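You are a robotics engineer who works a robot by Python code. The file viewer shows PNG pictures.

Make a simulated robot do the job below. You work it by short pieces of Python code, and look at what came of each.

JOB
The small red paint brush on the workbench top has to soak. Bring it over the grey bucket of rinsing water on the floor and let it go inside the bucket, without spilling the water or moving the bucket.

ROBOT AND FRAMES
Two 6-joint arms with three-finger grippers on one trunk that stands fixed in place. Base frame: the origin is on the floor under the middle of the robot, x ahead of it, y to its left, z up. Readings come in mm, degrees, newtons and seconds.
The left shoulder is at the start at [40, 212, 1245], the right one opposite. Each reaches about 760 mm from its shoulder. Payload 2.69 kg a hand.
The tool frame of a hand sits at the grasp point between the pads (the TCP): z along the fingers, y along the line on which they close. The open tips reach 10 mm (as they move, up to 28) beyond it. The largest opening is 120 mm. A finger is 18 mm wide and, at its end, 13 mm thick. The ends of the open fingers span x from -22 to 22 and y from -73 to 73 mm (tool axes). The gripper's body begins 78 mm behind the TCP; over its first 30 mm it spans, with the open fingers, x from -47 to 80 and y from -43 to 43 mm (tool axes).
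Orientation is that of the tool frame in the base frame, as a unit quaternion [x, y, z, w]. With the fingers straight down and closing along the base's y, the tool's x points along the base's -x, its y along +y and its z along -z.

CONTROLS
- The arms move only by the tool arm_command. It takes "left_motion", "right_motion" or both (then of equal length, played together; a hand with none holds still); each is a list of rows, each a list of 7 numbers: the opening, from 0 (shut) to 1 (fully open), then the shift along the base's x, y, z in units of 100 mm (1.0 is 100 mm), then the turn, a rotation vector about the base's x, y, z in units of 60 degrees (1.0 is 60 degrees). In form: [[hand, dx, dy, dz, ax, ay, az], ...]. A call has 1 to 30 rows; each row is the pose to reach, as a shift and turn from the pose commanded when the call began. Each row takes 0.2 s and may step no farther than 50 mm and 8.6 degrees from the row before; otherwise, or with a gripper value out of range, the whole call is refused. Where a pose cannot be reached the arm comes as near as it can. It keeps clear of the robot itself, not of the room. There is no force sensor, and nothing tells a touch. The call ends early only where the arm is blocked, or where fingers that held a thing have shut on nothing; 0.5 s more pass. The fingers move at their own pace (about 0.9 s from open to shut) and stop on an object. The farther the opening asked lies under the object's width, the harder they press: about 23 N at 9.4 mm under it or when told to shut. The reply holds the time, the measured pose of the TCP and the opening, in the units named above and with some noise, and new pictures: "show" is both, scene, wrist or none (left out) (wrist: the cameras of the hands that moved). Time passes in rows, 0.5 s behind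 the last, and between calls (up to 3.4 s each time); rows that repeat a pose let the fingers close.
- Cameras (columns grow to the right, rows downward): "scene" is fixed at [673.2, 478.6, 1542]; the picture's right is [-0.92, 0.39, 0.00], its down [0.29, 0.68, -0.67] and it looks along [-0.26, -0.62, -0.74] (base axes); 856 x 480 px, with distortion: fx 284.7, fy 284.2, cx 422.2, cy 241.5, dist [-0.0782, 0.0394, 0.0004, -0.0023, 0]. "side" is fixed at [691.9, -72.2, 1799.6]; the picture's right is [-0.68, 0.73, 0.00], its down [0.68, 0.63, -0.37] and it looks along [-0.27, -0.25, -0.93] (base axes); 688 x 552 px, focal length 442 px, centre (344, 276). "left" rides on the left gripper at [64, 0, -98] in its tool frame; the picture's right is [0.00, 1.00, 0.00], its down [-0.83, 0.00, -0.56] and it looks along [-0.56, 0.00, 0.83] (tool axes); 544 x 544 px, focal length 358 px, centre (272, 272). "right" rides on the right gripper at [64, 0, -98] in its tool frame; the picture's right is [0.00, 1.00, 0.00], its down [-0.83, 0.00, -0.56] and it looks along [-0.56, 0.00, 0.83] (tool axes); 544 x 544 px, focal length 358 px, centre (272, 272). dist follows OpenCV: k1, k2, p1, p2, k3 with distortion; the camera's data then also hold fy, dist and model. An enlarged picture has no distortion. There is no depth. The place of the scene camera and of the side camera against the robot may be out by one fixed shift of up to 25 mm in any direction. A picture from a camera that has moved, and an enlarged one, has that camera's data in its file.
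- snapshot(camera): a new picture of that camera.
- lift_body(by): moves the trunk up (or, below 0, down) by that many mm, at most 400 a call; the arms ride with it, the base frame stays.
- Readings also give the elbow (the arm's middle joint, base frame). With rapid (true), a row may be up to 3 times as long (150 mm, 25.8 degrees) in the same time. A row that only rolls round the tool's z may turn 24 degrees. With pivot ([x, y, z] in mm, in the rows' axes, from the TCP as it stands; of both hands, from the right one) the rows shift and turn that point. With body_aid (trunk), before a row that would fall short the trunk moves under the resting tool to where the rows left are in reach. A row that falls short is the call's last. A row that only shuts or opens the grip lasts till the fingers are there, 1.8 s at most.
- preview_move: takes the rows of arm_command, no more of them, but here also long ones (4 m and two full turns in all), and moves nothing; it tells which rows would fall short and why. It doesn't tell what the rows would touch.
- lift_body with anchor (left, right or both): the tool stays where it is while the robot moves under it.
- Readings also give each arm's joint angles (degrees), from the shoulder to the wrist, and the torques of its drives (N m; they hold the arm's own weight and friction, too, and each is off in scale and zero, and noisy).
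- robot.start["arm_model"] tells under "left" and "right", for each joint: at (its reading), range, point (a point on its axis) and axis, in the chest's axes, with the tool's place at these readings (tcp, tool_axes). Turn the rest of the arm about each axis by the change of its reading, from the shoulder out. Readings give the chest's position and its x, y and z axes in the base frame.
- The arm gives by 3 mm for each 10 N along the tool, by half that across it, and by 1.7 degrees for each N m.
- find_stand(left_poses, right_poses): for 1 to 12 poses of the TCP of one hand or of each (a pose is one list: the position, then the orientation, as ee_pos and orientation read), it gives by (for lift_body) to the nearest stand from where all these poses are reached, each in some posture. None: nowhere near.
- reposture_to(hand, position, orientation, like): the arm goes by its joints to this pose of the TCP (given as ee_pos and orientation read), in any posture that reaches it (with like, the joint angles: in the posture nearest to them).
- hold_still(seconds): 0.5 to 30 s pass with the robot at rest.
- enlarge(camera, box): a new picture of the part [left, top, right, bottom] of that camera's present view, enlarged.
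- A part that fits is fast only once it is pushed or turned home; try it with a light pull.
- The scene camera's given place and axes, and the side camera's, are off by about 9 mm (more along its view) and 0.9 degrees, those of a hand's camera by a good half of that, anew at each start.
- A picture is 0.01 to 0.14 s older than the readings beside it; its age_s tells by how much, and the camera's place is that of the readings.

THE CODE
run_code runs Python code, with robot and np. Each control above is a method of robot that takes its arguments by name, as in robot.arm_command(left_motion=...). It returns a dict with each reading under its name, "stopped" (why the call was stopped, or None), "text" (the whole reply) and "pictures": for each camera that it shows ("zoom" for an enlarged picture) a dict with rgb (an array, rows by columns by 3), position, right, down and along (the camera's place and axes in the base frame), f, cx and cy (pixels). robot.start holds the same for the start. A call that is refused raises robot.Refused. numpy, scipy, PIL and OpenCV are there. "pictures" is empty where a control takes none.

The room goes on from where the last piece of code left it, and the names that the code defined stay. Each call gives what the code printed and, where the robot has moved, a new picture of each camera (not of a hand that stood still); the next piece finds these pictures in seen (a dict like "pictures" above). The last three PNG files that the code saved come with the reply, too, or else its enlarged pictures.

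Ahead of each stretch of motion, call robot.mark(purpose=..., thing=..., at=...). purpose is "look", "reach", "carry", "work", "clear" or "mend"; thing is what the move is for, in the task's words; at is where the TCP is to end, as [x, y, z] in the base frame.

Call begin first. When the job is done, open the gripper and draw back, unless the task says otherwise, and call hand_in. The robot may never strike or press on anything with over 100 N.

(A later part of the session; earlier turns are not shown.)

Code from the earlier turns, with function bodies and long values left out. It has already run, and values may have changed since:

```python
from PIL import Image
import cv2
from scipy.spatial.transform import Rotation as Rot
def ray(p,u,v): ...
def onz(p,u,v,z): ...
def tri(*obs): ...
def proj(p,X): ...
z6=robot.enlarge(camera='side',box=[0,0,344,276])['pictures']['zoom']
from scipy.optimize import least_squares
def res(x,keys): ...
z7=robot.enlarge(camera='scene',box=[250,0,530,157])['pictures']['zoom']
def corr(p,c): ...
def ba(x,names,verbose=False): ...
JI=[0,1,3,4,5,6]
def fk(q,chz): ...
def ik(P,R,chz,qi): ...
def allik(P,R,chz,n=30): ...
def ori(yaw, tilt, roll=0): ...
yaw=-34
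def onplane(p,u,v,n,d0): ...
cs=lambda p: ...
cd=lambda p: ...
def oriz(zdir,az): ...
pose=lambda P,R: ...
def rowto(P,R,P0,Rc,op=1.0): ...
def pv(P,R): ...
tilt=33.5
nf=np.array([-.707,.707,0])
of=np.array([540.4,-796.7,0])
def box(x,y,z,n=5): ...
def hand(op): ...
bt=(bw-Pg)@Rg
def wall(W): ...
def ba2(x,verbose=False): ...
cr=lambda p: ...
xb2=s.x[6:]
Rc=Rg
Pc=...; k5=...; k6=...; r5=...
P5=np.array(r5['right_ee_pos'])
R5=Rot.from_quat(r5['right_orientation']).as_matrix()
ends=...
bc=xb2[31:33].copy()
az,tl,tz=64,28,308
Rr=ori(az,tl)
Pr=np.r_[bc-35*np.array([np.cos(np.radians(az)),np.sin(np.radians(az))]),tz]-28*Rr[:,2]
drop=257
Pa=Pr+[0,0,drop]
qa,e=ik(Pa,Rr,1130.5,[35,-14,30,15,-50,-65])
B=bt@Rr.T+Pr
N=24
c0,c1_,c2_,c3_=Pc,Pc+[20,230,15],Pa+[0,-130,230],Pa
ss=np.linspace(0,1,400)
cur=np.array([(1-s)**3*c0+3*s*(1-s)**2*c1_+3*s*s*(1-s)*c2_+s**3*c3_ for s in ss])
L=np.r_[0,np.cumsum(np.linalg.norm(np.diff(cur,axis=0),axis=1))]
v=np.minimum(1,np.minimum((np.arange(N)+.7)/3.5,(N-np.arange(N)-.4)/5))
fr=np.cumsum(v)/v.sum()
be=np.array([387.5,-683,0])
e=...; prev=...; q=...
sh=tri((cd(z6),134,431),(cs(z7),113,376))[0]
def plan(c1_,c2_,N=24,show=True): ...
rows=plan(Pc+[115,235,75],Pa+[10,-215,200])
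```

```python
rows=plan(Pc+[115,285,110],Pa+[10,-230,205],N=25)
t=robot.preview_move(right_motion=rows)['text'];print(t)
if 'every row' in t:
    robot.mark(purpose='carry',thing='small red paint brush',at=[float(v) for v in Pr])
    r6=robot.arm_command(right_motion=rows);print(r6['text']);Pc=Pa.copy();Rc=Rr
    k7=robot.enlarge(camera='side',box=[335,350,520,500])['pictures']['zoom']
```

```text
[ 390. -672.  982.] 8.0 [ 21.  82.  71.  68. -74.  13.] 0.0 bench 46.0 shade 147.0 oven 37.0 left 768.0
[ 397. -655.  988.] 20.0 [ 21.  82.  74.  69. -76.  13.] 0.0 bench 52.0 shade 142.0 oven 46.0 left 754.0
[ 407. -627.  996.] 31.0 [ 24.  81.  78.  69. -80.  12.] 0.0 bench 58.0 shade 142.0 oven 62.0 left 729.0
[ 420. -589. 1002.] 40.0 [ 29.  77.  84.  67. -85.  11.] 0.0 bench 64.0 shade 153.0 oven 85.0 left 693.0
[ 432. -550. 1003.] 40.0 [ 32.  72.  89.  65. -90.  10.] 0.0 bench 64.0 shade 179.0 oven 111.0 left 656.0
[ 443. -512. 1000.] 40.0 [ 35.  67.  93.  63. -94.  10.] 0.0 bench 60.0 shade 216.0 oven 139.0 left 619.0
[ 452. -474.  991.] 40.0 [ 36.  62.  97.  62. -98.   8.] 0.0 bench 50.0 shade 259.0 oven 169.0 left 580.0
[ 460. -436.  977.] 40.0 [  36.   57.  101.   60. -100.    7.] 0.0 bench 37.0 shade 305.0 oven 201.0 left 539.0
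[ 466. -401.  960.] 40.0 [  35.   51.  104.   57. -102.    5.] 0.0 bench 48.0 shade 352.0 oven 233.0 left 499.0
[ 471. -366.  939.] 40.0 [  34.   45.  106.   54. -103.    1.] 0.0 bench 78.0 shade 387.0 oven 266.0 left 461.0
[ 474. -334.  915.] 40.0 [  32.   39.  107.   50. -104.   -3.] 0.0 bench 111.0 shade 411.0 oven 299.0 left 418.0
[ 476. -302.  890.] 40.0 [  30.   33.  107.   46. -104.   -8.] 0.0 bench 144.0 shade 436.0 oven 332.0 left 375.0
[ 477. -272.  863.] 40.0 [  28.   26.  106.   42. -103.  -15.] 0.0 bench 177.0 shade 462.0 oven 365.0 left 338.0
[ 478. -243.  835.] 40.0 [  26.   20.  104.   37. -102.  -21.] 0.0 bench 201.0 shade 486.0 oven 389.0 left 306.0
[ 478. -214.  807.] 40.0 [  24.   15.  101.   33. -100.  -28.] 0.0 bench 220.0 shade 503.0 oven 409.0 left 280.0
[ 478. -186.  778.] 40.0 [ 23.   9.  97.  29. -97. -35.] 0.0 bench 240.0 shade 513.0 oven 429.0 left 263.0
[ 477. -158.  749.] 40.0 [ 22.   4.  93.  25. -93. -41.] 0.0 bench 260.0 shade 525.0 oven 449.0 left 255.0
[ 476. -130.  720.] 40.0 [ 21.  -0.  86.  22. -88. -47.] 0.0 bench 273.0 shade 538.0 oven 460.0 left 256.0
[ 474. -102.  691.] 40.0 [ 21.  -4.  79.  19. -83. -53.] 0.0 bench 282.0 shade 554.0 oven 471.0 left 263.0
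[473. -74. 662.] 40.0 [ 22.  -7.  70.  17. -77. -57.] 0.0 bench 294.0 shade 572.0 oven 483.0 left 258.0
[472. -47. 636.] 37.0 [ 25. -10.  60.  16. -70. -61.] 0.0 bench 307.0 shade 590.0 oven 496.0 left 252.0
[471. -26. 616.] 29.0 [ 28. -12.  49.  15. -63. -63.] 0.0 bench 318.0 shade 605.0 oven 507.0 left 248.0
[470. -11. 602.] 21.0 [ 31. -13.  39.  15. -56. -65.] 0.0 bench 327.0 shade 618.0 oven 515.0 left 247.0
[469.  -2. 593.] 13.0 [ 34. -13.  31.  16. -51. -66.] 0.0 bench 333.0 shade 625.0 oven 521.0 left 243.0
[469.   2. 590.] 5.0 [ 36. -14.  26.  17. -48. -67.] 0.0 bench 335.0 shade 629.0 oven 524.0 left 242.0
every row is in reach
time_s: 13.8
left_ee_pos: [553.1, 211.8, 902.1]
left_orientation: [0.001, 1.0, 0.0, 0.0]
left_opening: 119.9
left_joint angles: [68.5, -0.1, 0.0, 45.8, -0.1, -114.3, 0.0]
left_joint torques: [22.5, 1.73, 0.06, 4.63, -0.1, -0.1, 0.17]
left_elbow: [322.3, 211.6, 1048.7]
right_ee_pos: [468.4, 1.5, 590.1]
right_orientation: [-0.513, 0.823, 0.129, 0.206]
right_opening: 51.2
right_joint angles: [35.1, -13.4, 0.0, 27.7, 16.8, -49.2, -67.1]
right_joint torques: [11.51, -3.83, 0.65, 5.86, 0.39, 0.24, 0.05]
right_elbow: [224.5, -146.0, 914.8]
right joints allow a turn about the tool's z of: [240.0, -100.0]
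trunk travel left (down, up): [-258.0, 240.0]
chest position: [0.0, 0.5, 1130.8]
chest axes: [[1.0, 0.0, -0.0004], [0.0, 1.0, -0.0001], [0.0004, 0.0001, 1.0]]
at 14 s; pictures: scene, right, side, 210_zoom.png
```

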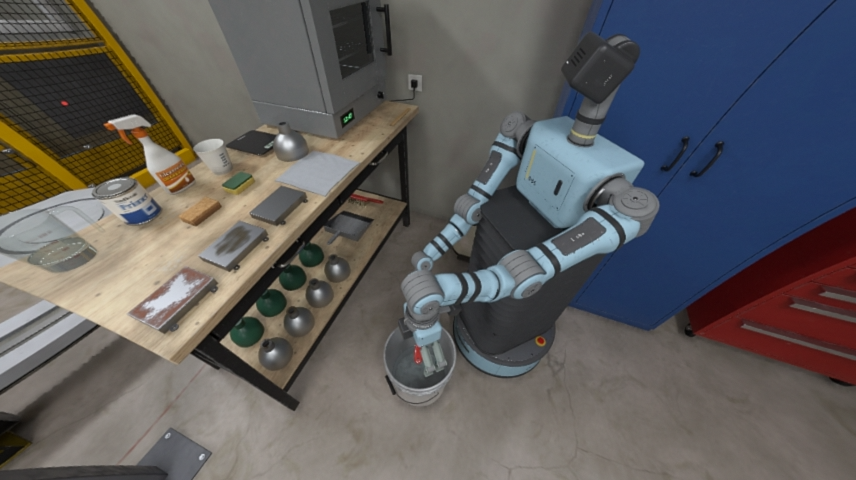

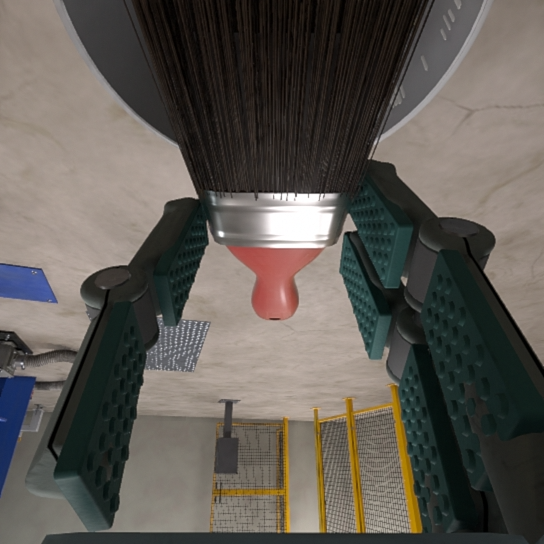

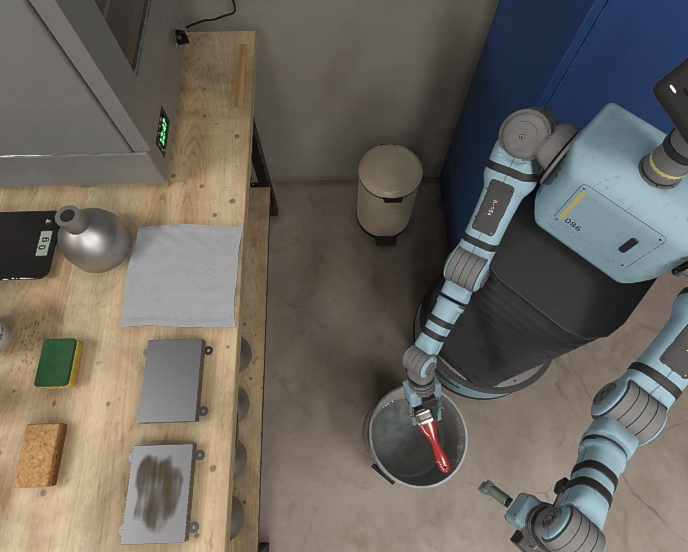

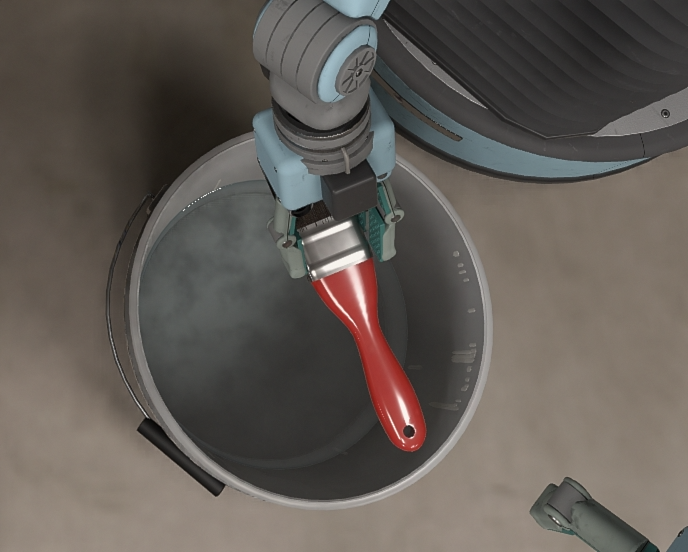

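```python
h6=seen['right']
im=h6['rgb'].copy()
th=np.linspace(0,2*np.pi,90)
for p in proj(cr(h6),np.c_[bc[0]+151.4*np.cos(th),bc[1]+151.4*np.sin(th),np.full(90,362.2)]):
    if np.abs(p).max()<2000: cv2.circle(im,tuple(int(round(v)) for v in p),1,(255,255,0),-1)
Image.fromarray(im[:200]).resize((1088,400)).save('rim.png')
pts=[(52,0),(100,77),(175,143),(381,141),(440,88),(493,0)]
for zc in (358,362,366,370):
    s_=least_squares(lambda y:[np.hypot(*(onz(cr(h6),u,v,zc)[:2]-y[:2]))-151.4 for u,v in pts],[490,45]);print(zc,s_.x,np.array(s_.fun))
P6=np.array(r6['right_ee_pos']);R6=Rot.from_quat(r6['right_orientation']).as_matrix()
print([(d,wall(bt@R6.T+P6-[0,0,d]).round(),wall(hand(51)@R6.T+P6-[0,0,d]).round()) for d in (180,200,230,257)])
```

```text
358 [492.6  52. ] [ 5.3  0.6 -1.6  2.   1.   2.4]
362 [490.3  47.4] [ 2.8 -0.7 -1.4  2.1 -0.1 -0. ]
366 [488.   42.7] [ 0.4 -1.8 -1.   2.2 -1.1 -2.4]
370 [485.6  37.8] [-1.9 -2.9 -0.5  2.5 -2.  -4.8]
[(180, np.float64(29.0), np.float64(72.0)), (200, np.float64(25.0), np.float64(60.0)), (230, np.float64(24.0), np.float64(46.0)), (257, np.float64(23.0), np.float64(22.0))]
at 14 s; pictures: rim.png
```

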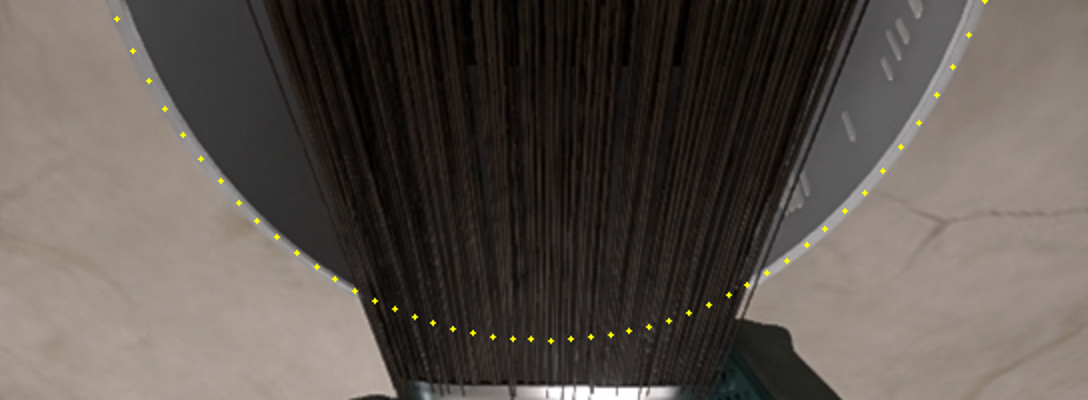

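```python
t=robot.preview_move(right_motion=[[0,0,0,-2.5,0,0,0]])['text'];print(t)
robot.mark(purpose='carry',thing='small red paint brush',at=[float(v) for v in Pr])
r7=robot.lift_body(by=-256);print(r7['text'])
k8=robot.enlarge(camera='side',box=[335,350,500,500])['pictures']['zoom']
k9=robot.enlarge(camera='scene',box=[330,270,540,410])['pictures']['zoom']
```

```text
right hand would fall short: row 1 (row 1: the arm is stretched; short by 242.0 mm and 0.0 degrees; the last pose is in reach with the trunk moved by -250.0 mm; with body_aid the robot looks for a place from which the rows are in reach)
time_s: 17.5
left_ee_pos: [552.3, 211.9, 648.1]
left_orientation: [0.001, 1.0, 0.0, 0.0]
left_opening: 119.9
left_joint angles: [68.4, 0.0, 0.0, 45.9, 0.0, -114.3, -0.1]
left_joint torques: [21.42, 1.27, 0.02, 5.16, -0.17, -0.08, 0.19]
left_elbow: [321.2, 212.0, 793.9]
right_ee_pos: [467.9, 1.4, 336.0]
right_orientation: [-0.513, 0.823, 0.129, 0.206]
right_opening: 51.2
right_joint angles: [35.0, -13.4, 0.0, 27.8, 16.8, -49.2, -67.0]
right_joint torques: [11.34, -3.25, 0.58, 5.45, 0.45, 0.39, 0.0]
right_elbow: [224.8, -144.2, 658.2]
trunk travel left (down, up): [-2.0, 496.0]
chest position: [0.3, -0.6, 875.9]
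chest axes: [[1.0, 0.0, -0.0003], [0.0, 1.0, -0.0001], [0.0003, 0.0001, 1.0]]
at 17 s; pictures: scene, right, left, side, 214_zoom.png, 215_zoom.png
```

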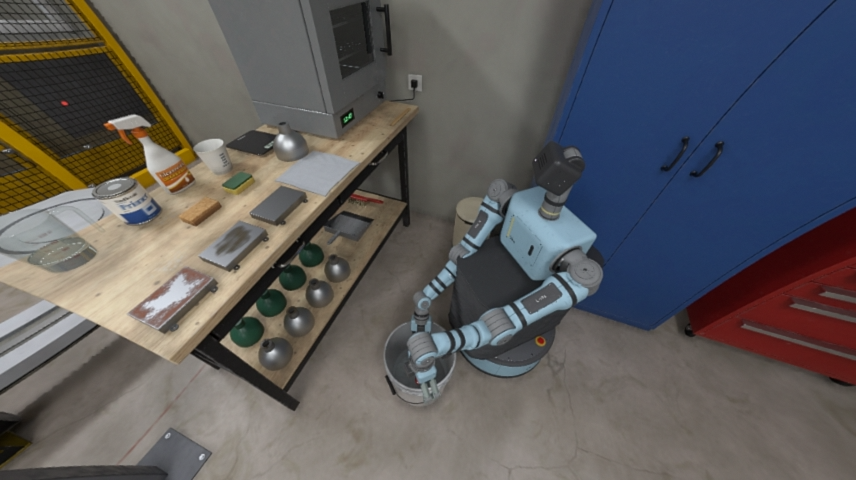

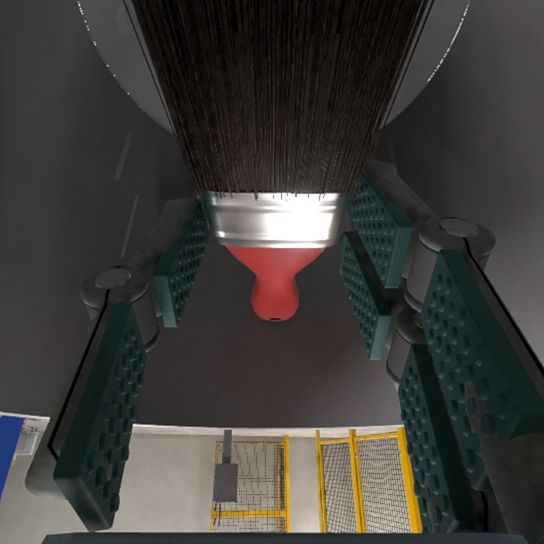

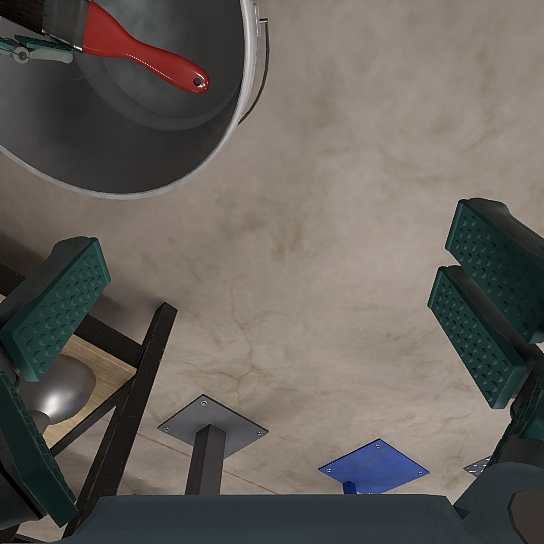

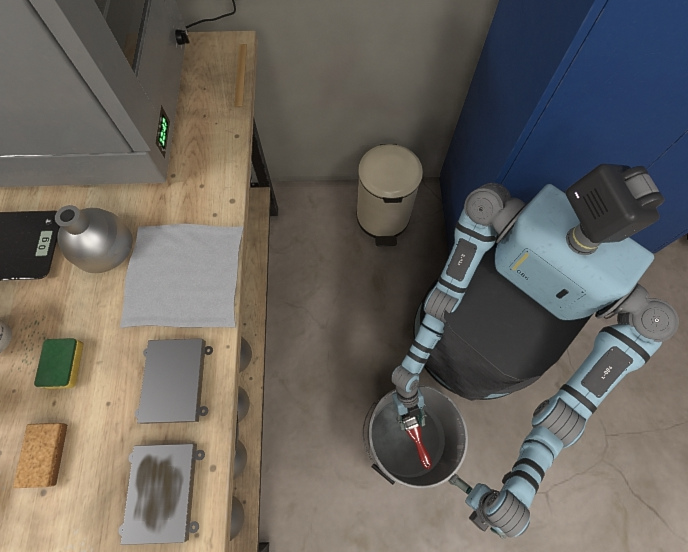

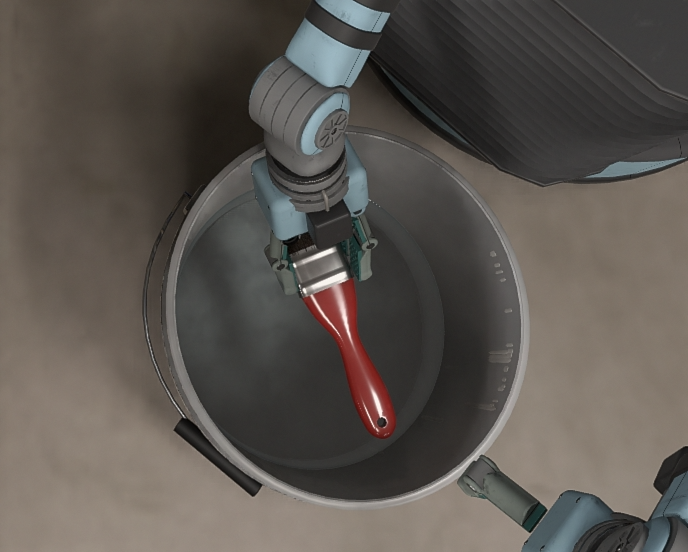

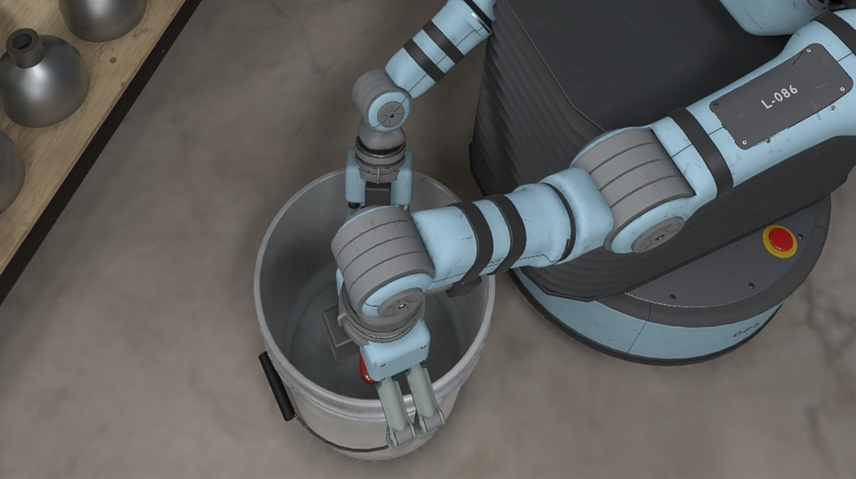

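```python
P7=np.array(r7['right_ee_pos']);R7=Rot.from_quat(r7['right_orientation']).as_matrix()
print(wall(hand(96)@R7.T+P7))
robot.mark(purpose='clear',thing='small red paint brush',at=[float(v) for v in P7])
r8=robot.arm_command(right_motion=[[0.8,0,0,0,0,0,0]]);print(r8['text'])
k10=robot.enlarge(camera='side',box=[345,375,490,495])['pictures']['zoom']
```

```text
24.90413091252313
time_s: 18.2
left_ee_pos: [552.2, 211.9, 647.7]
left_orientation: [0.001, 1.0, 0.0, 0.0]
left_opening: 119.9
left_joint angles: [68.4, 0.0, 0.0, 45.9, -0.1, -114.3, -0.1]
left_joint torques: [21.97, 1.44, -0.02, 4.8, -0.16, -0.12, 0.2]
left_elbow: [321.2, 212.0, 793.9]
right_ee_pos: [469.3, 1.2, 335.0]
right_orientation: [-0.513, 0.823, 0.129, 0.205]
right_opening: 96.3
right_joint angles: [35.4, -13.4, 0.0, 27.0, 17.0, -48.8, -67.2]
right_joint torques: [10.26, -3.61, 0.42, 5.82, 0.36, 0.34, -0.01]
right_elbow: [231.5, -142.9, 660.0]
right joints allow a turn about the tool's z of: [240.0, -100.0]
trunk travel left (down, up): [-2.0, 496.0]
chest position: [0.3, -0.6, 875.8]
chest axes: [[1.0, 0.0, -0.0003], [0.0, 1.0, -0.0001], [0.0003, 0.0001, 1.0]]
at 18 s; pictures: scene, right, side, 218_zoom.png
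```

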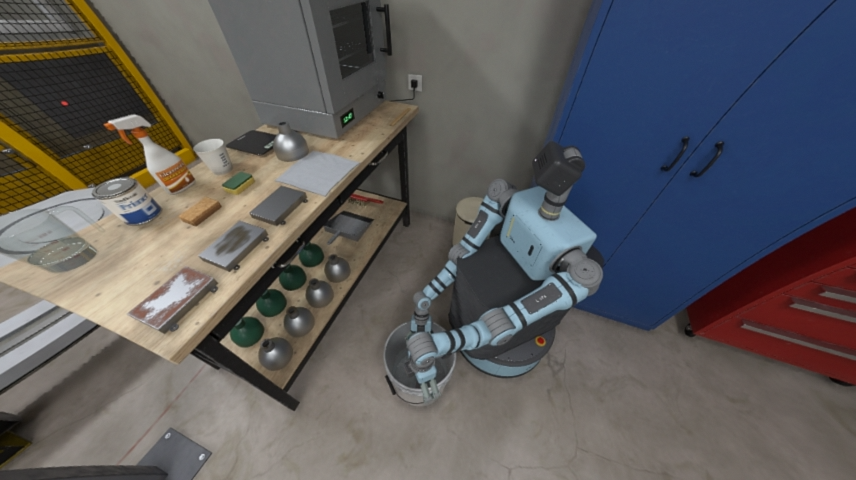

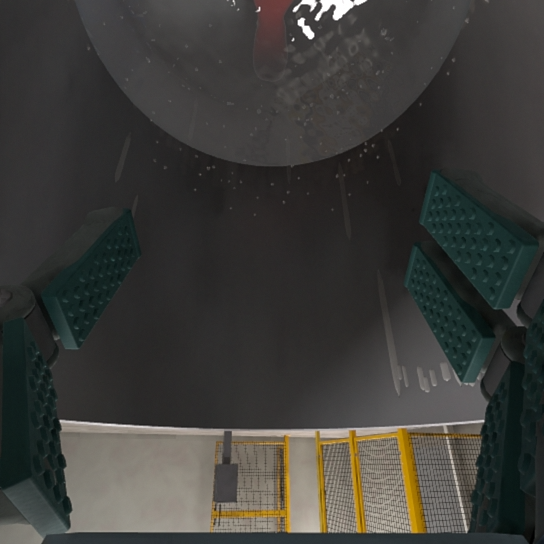

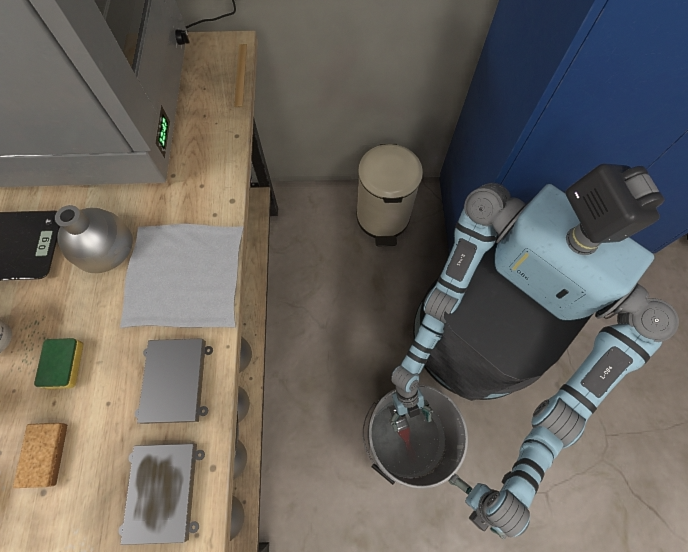

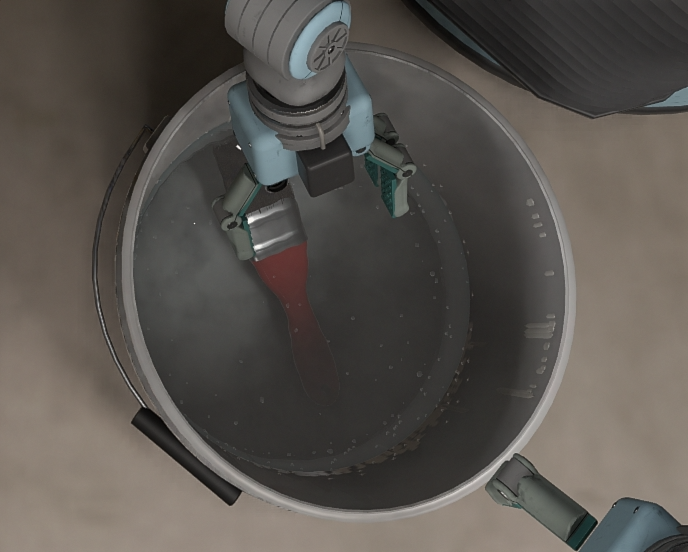

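```python
robot.mark(purpose='clear',thing='grey bucket of rinsing water',at=[float(v) for v in P7+[0,0,300]])
r9=robot.lift_body(by=300);print(r9['text'])
k11=robot.enlarge(camera='side',box=[345,375,490,495])['pictures']['zoom']
k12=robot.enlarge(camera='scene',box=[340,310,500,410])['pictures']['zoom']
k13=robot.enlarge(camera='left',box=[50,0,290,240])['pictures']['zoom']
```

```text
time_s: 22.5
left_ee_pos: [552.5, 211.7, 945.1]
left_orientation: [0.001, 1.0, 0.0, -0.001]
left_opening: 119.9
left_joint angles: [68.5, 0.0, 0.0, 45.5, 0.0, -114.0, -0.1]
left_joint torques: [22.37, 1.48, 0.11, 5.06, -0.13, -0.17, 0.21]
left_elbow: [323.3, 212.5, 1092.3]
right_ee_pos: [468.6, 0.2, 633.7]
right_orientation: [-0.513, 0.823, 0.129, 0.205]
right_opening: 96.3
right_joint angles: [35.3, -13.3, 0.0, 27.1, 17.0, -48.8, -67.2]
right_joint torques: [10.14, -4.06, 0.66, 5.55, 0.28, 0.21, 0.03]
right_elbow: [229.6, -140.9, 956.9]
trunk travel left (down, up): [-302.0, 196.0]
chest position: [-0.0, 0.8, 1174.5]
chest axes: [[1.0, 0.0, -0.0003], [0.0, 1.0, -0.0001], [0.0003, 0.0001, 1.0]]
at 22 s; pictures: scene, right, left, side, 221_zoom.png, 222_zoom.png, 223_zoom.png
```

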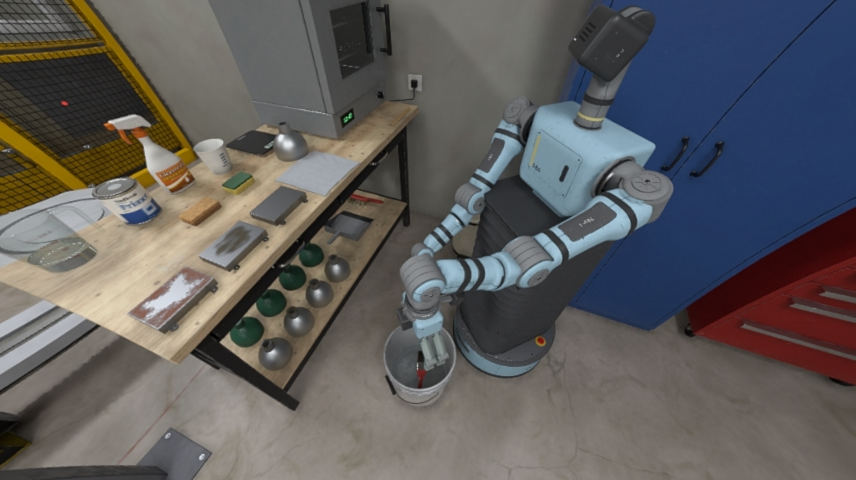

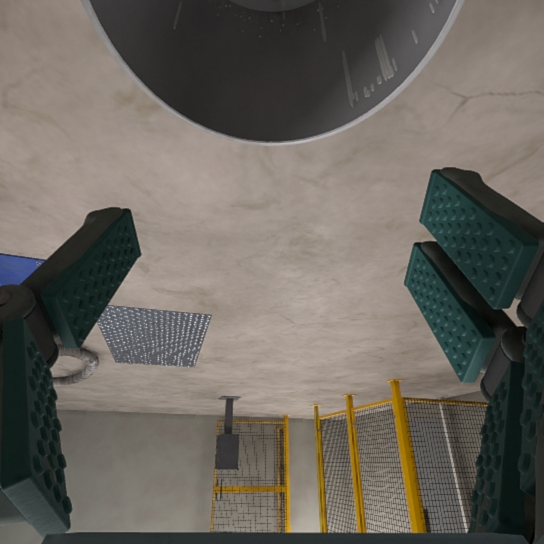

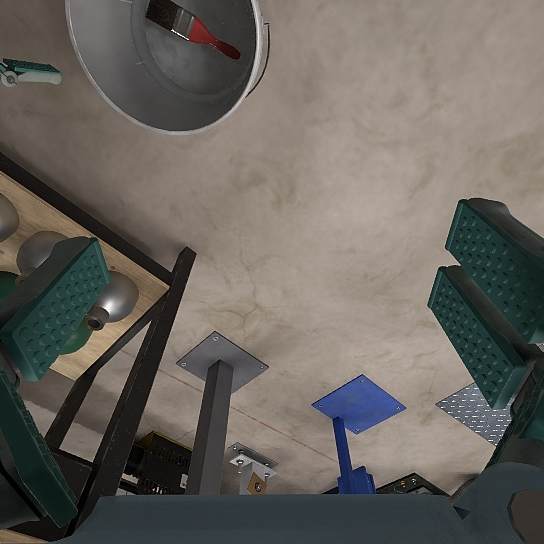

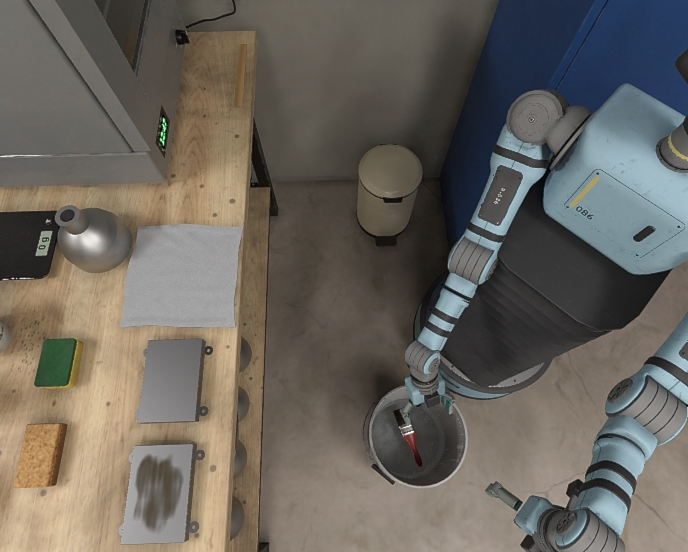

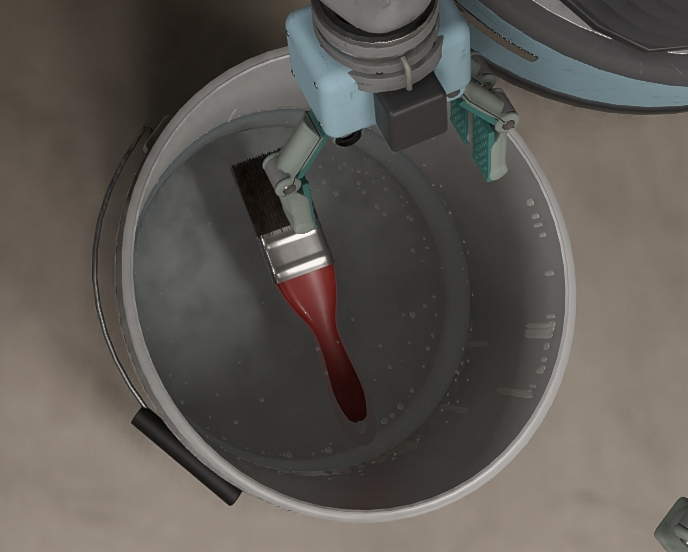

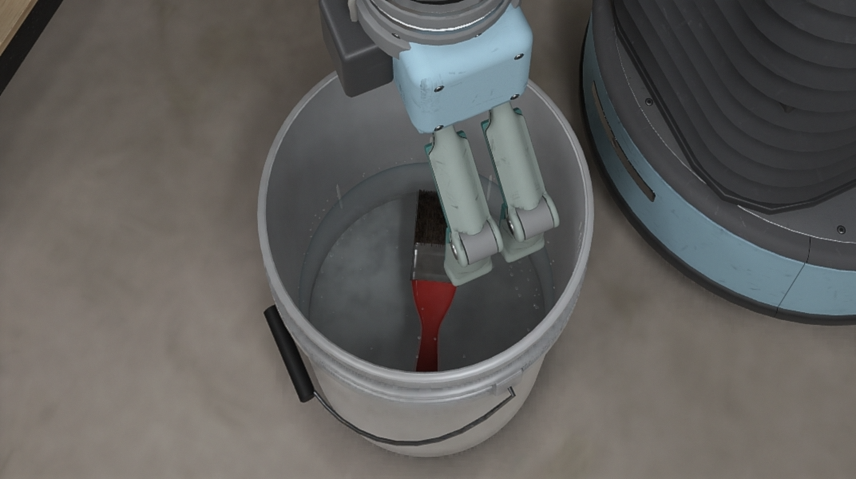

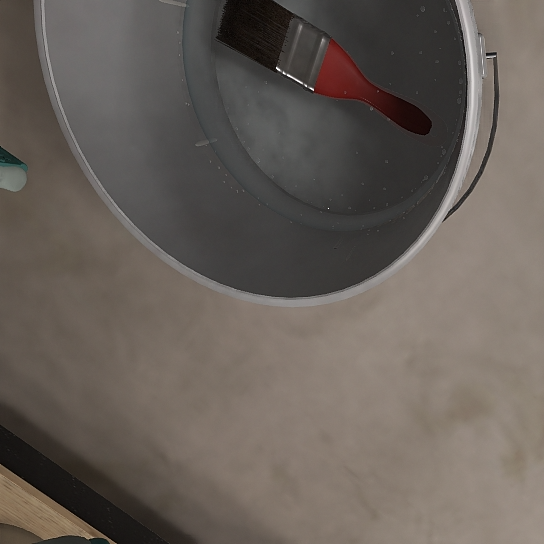

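Request:
hand_in()

```text
Handed in.
```

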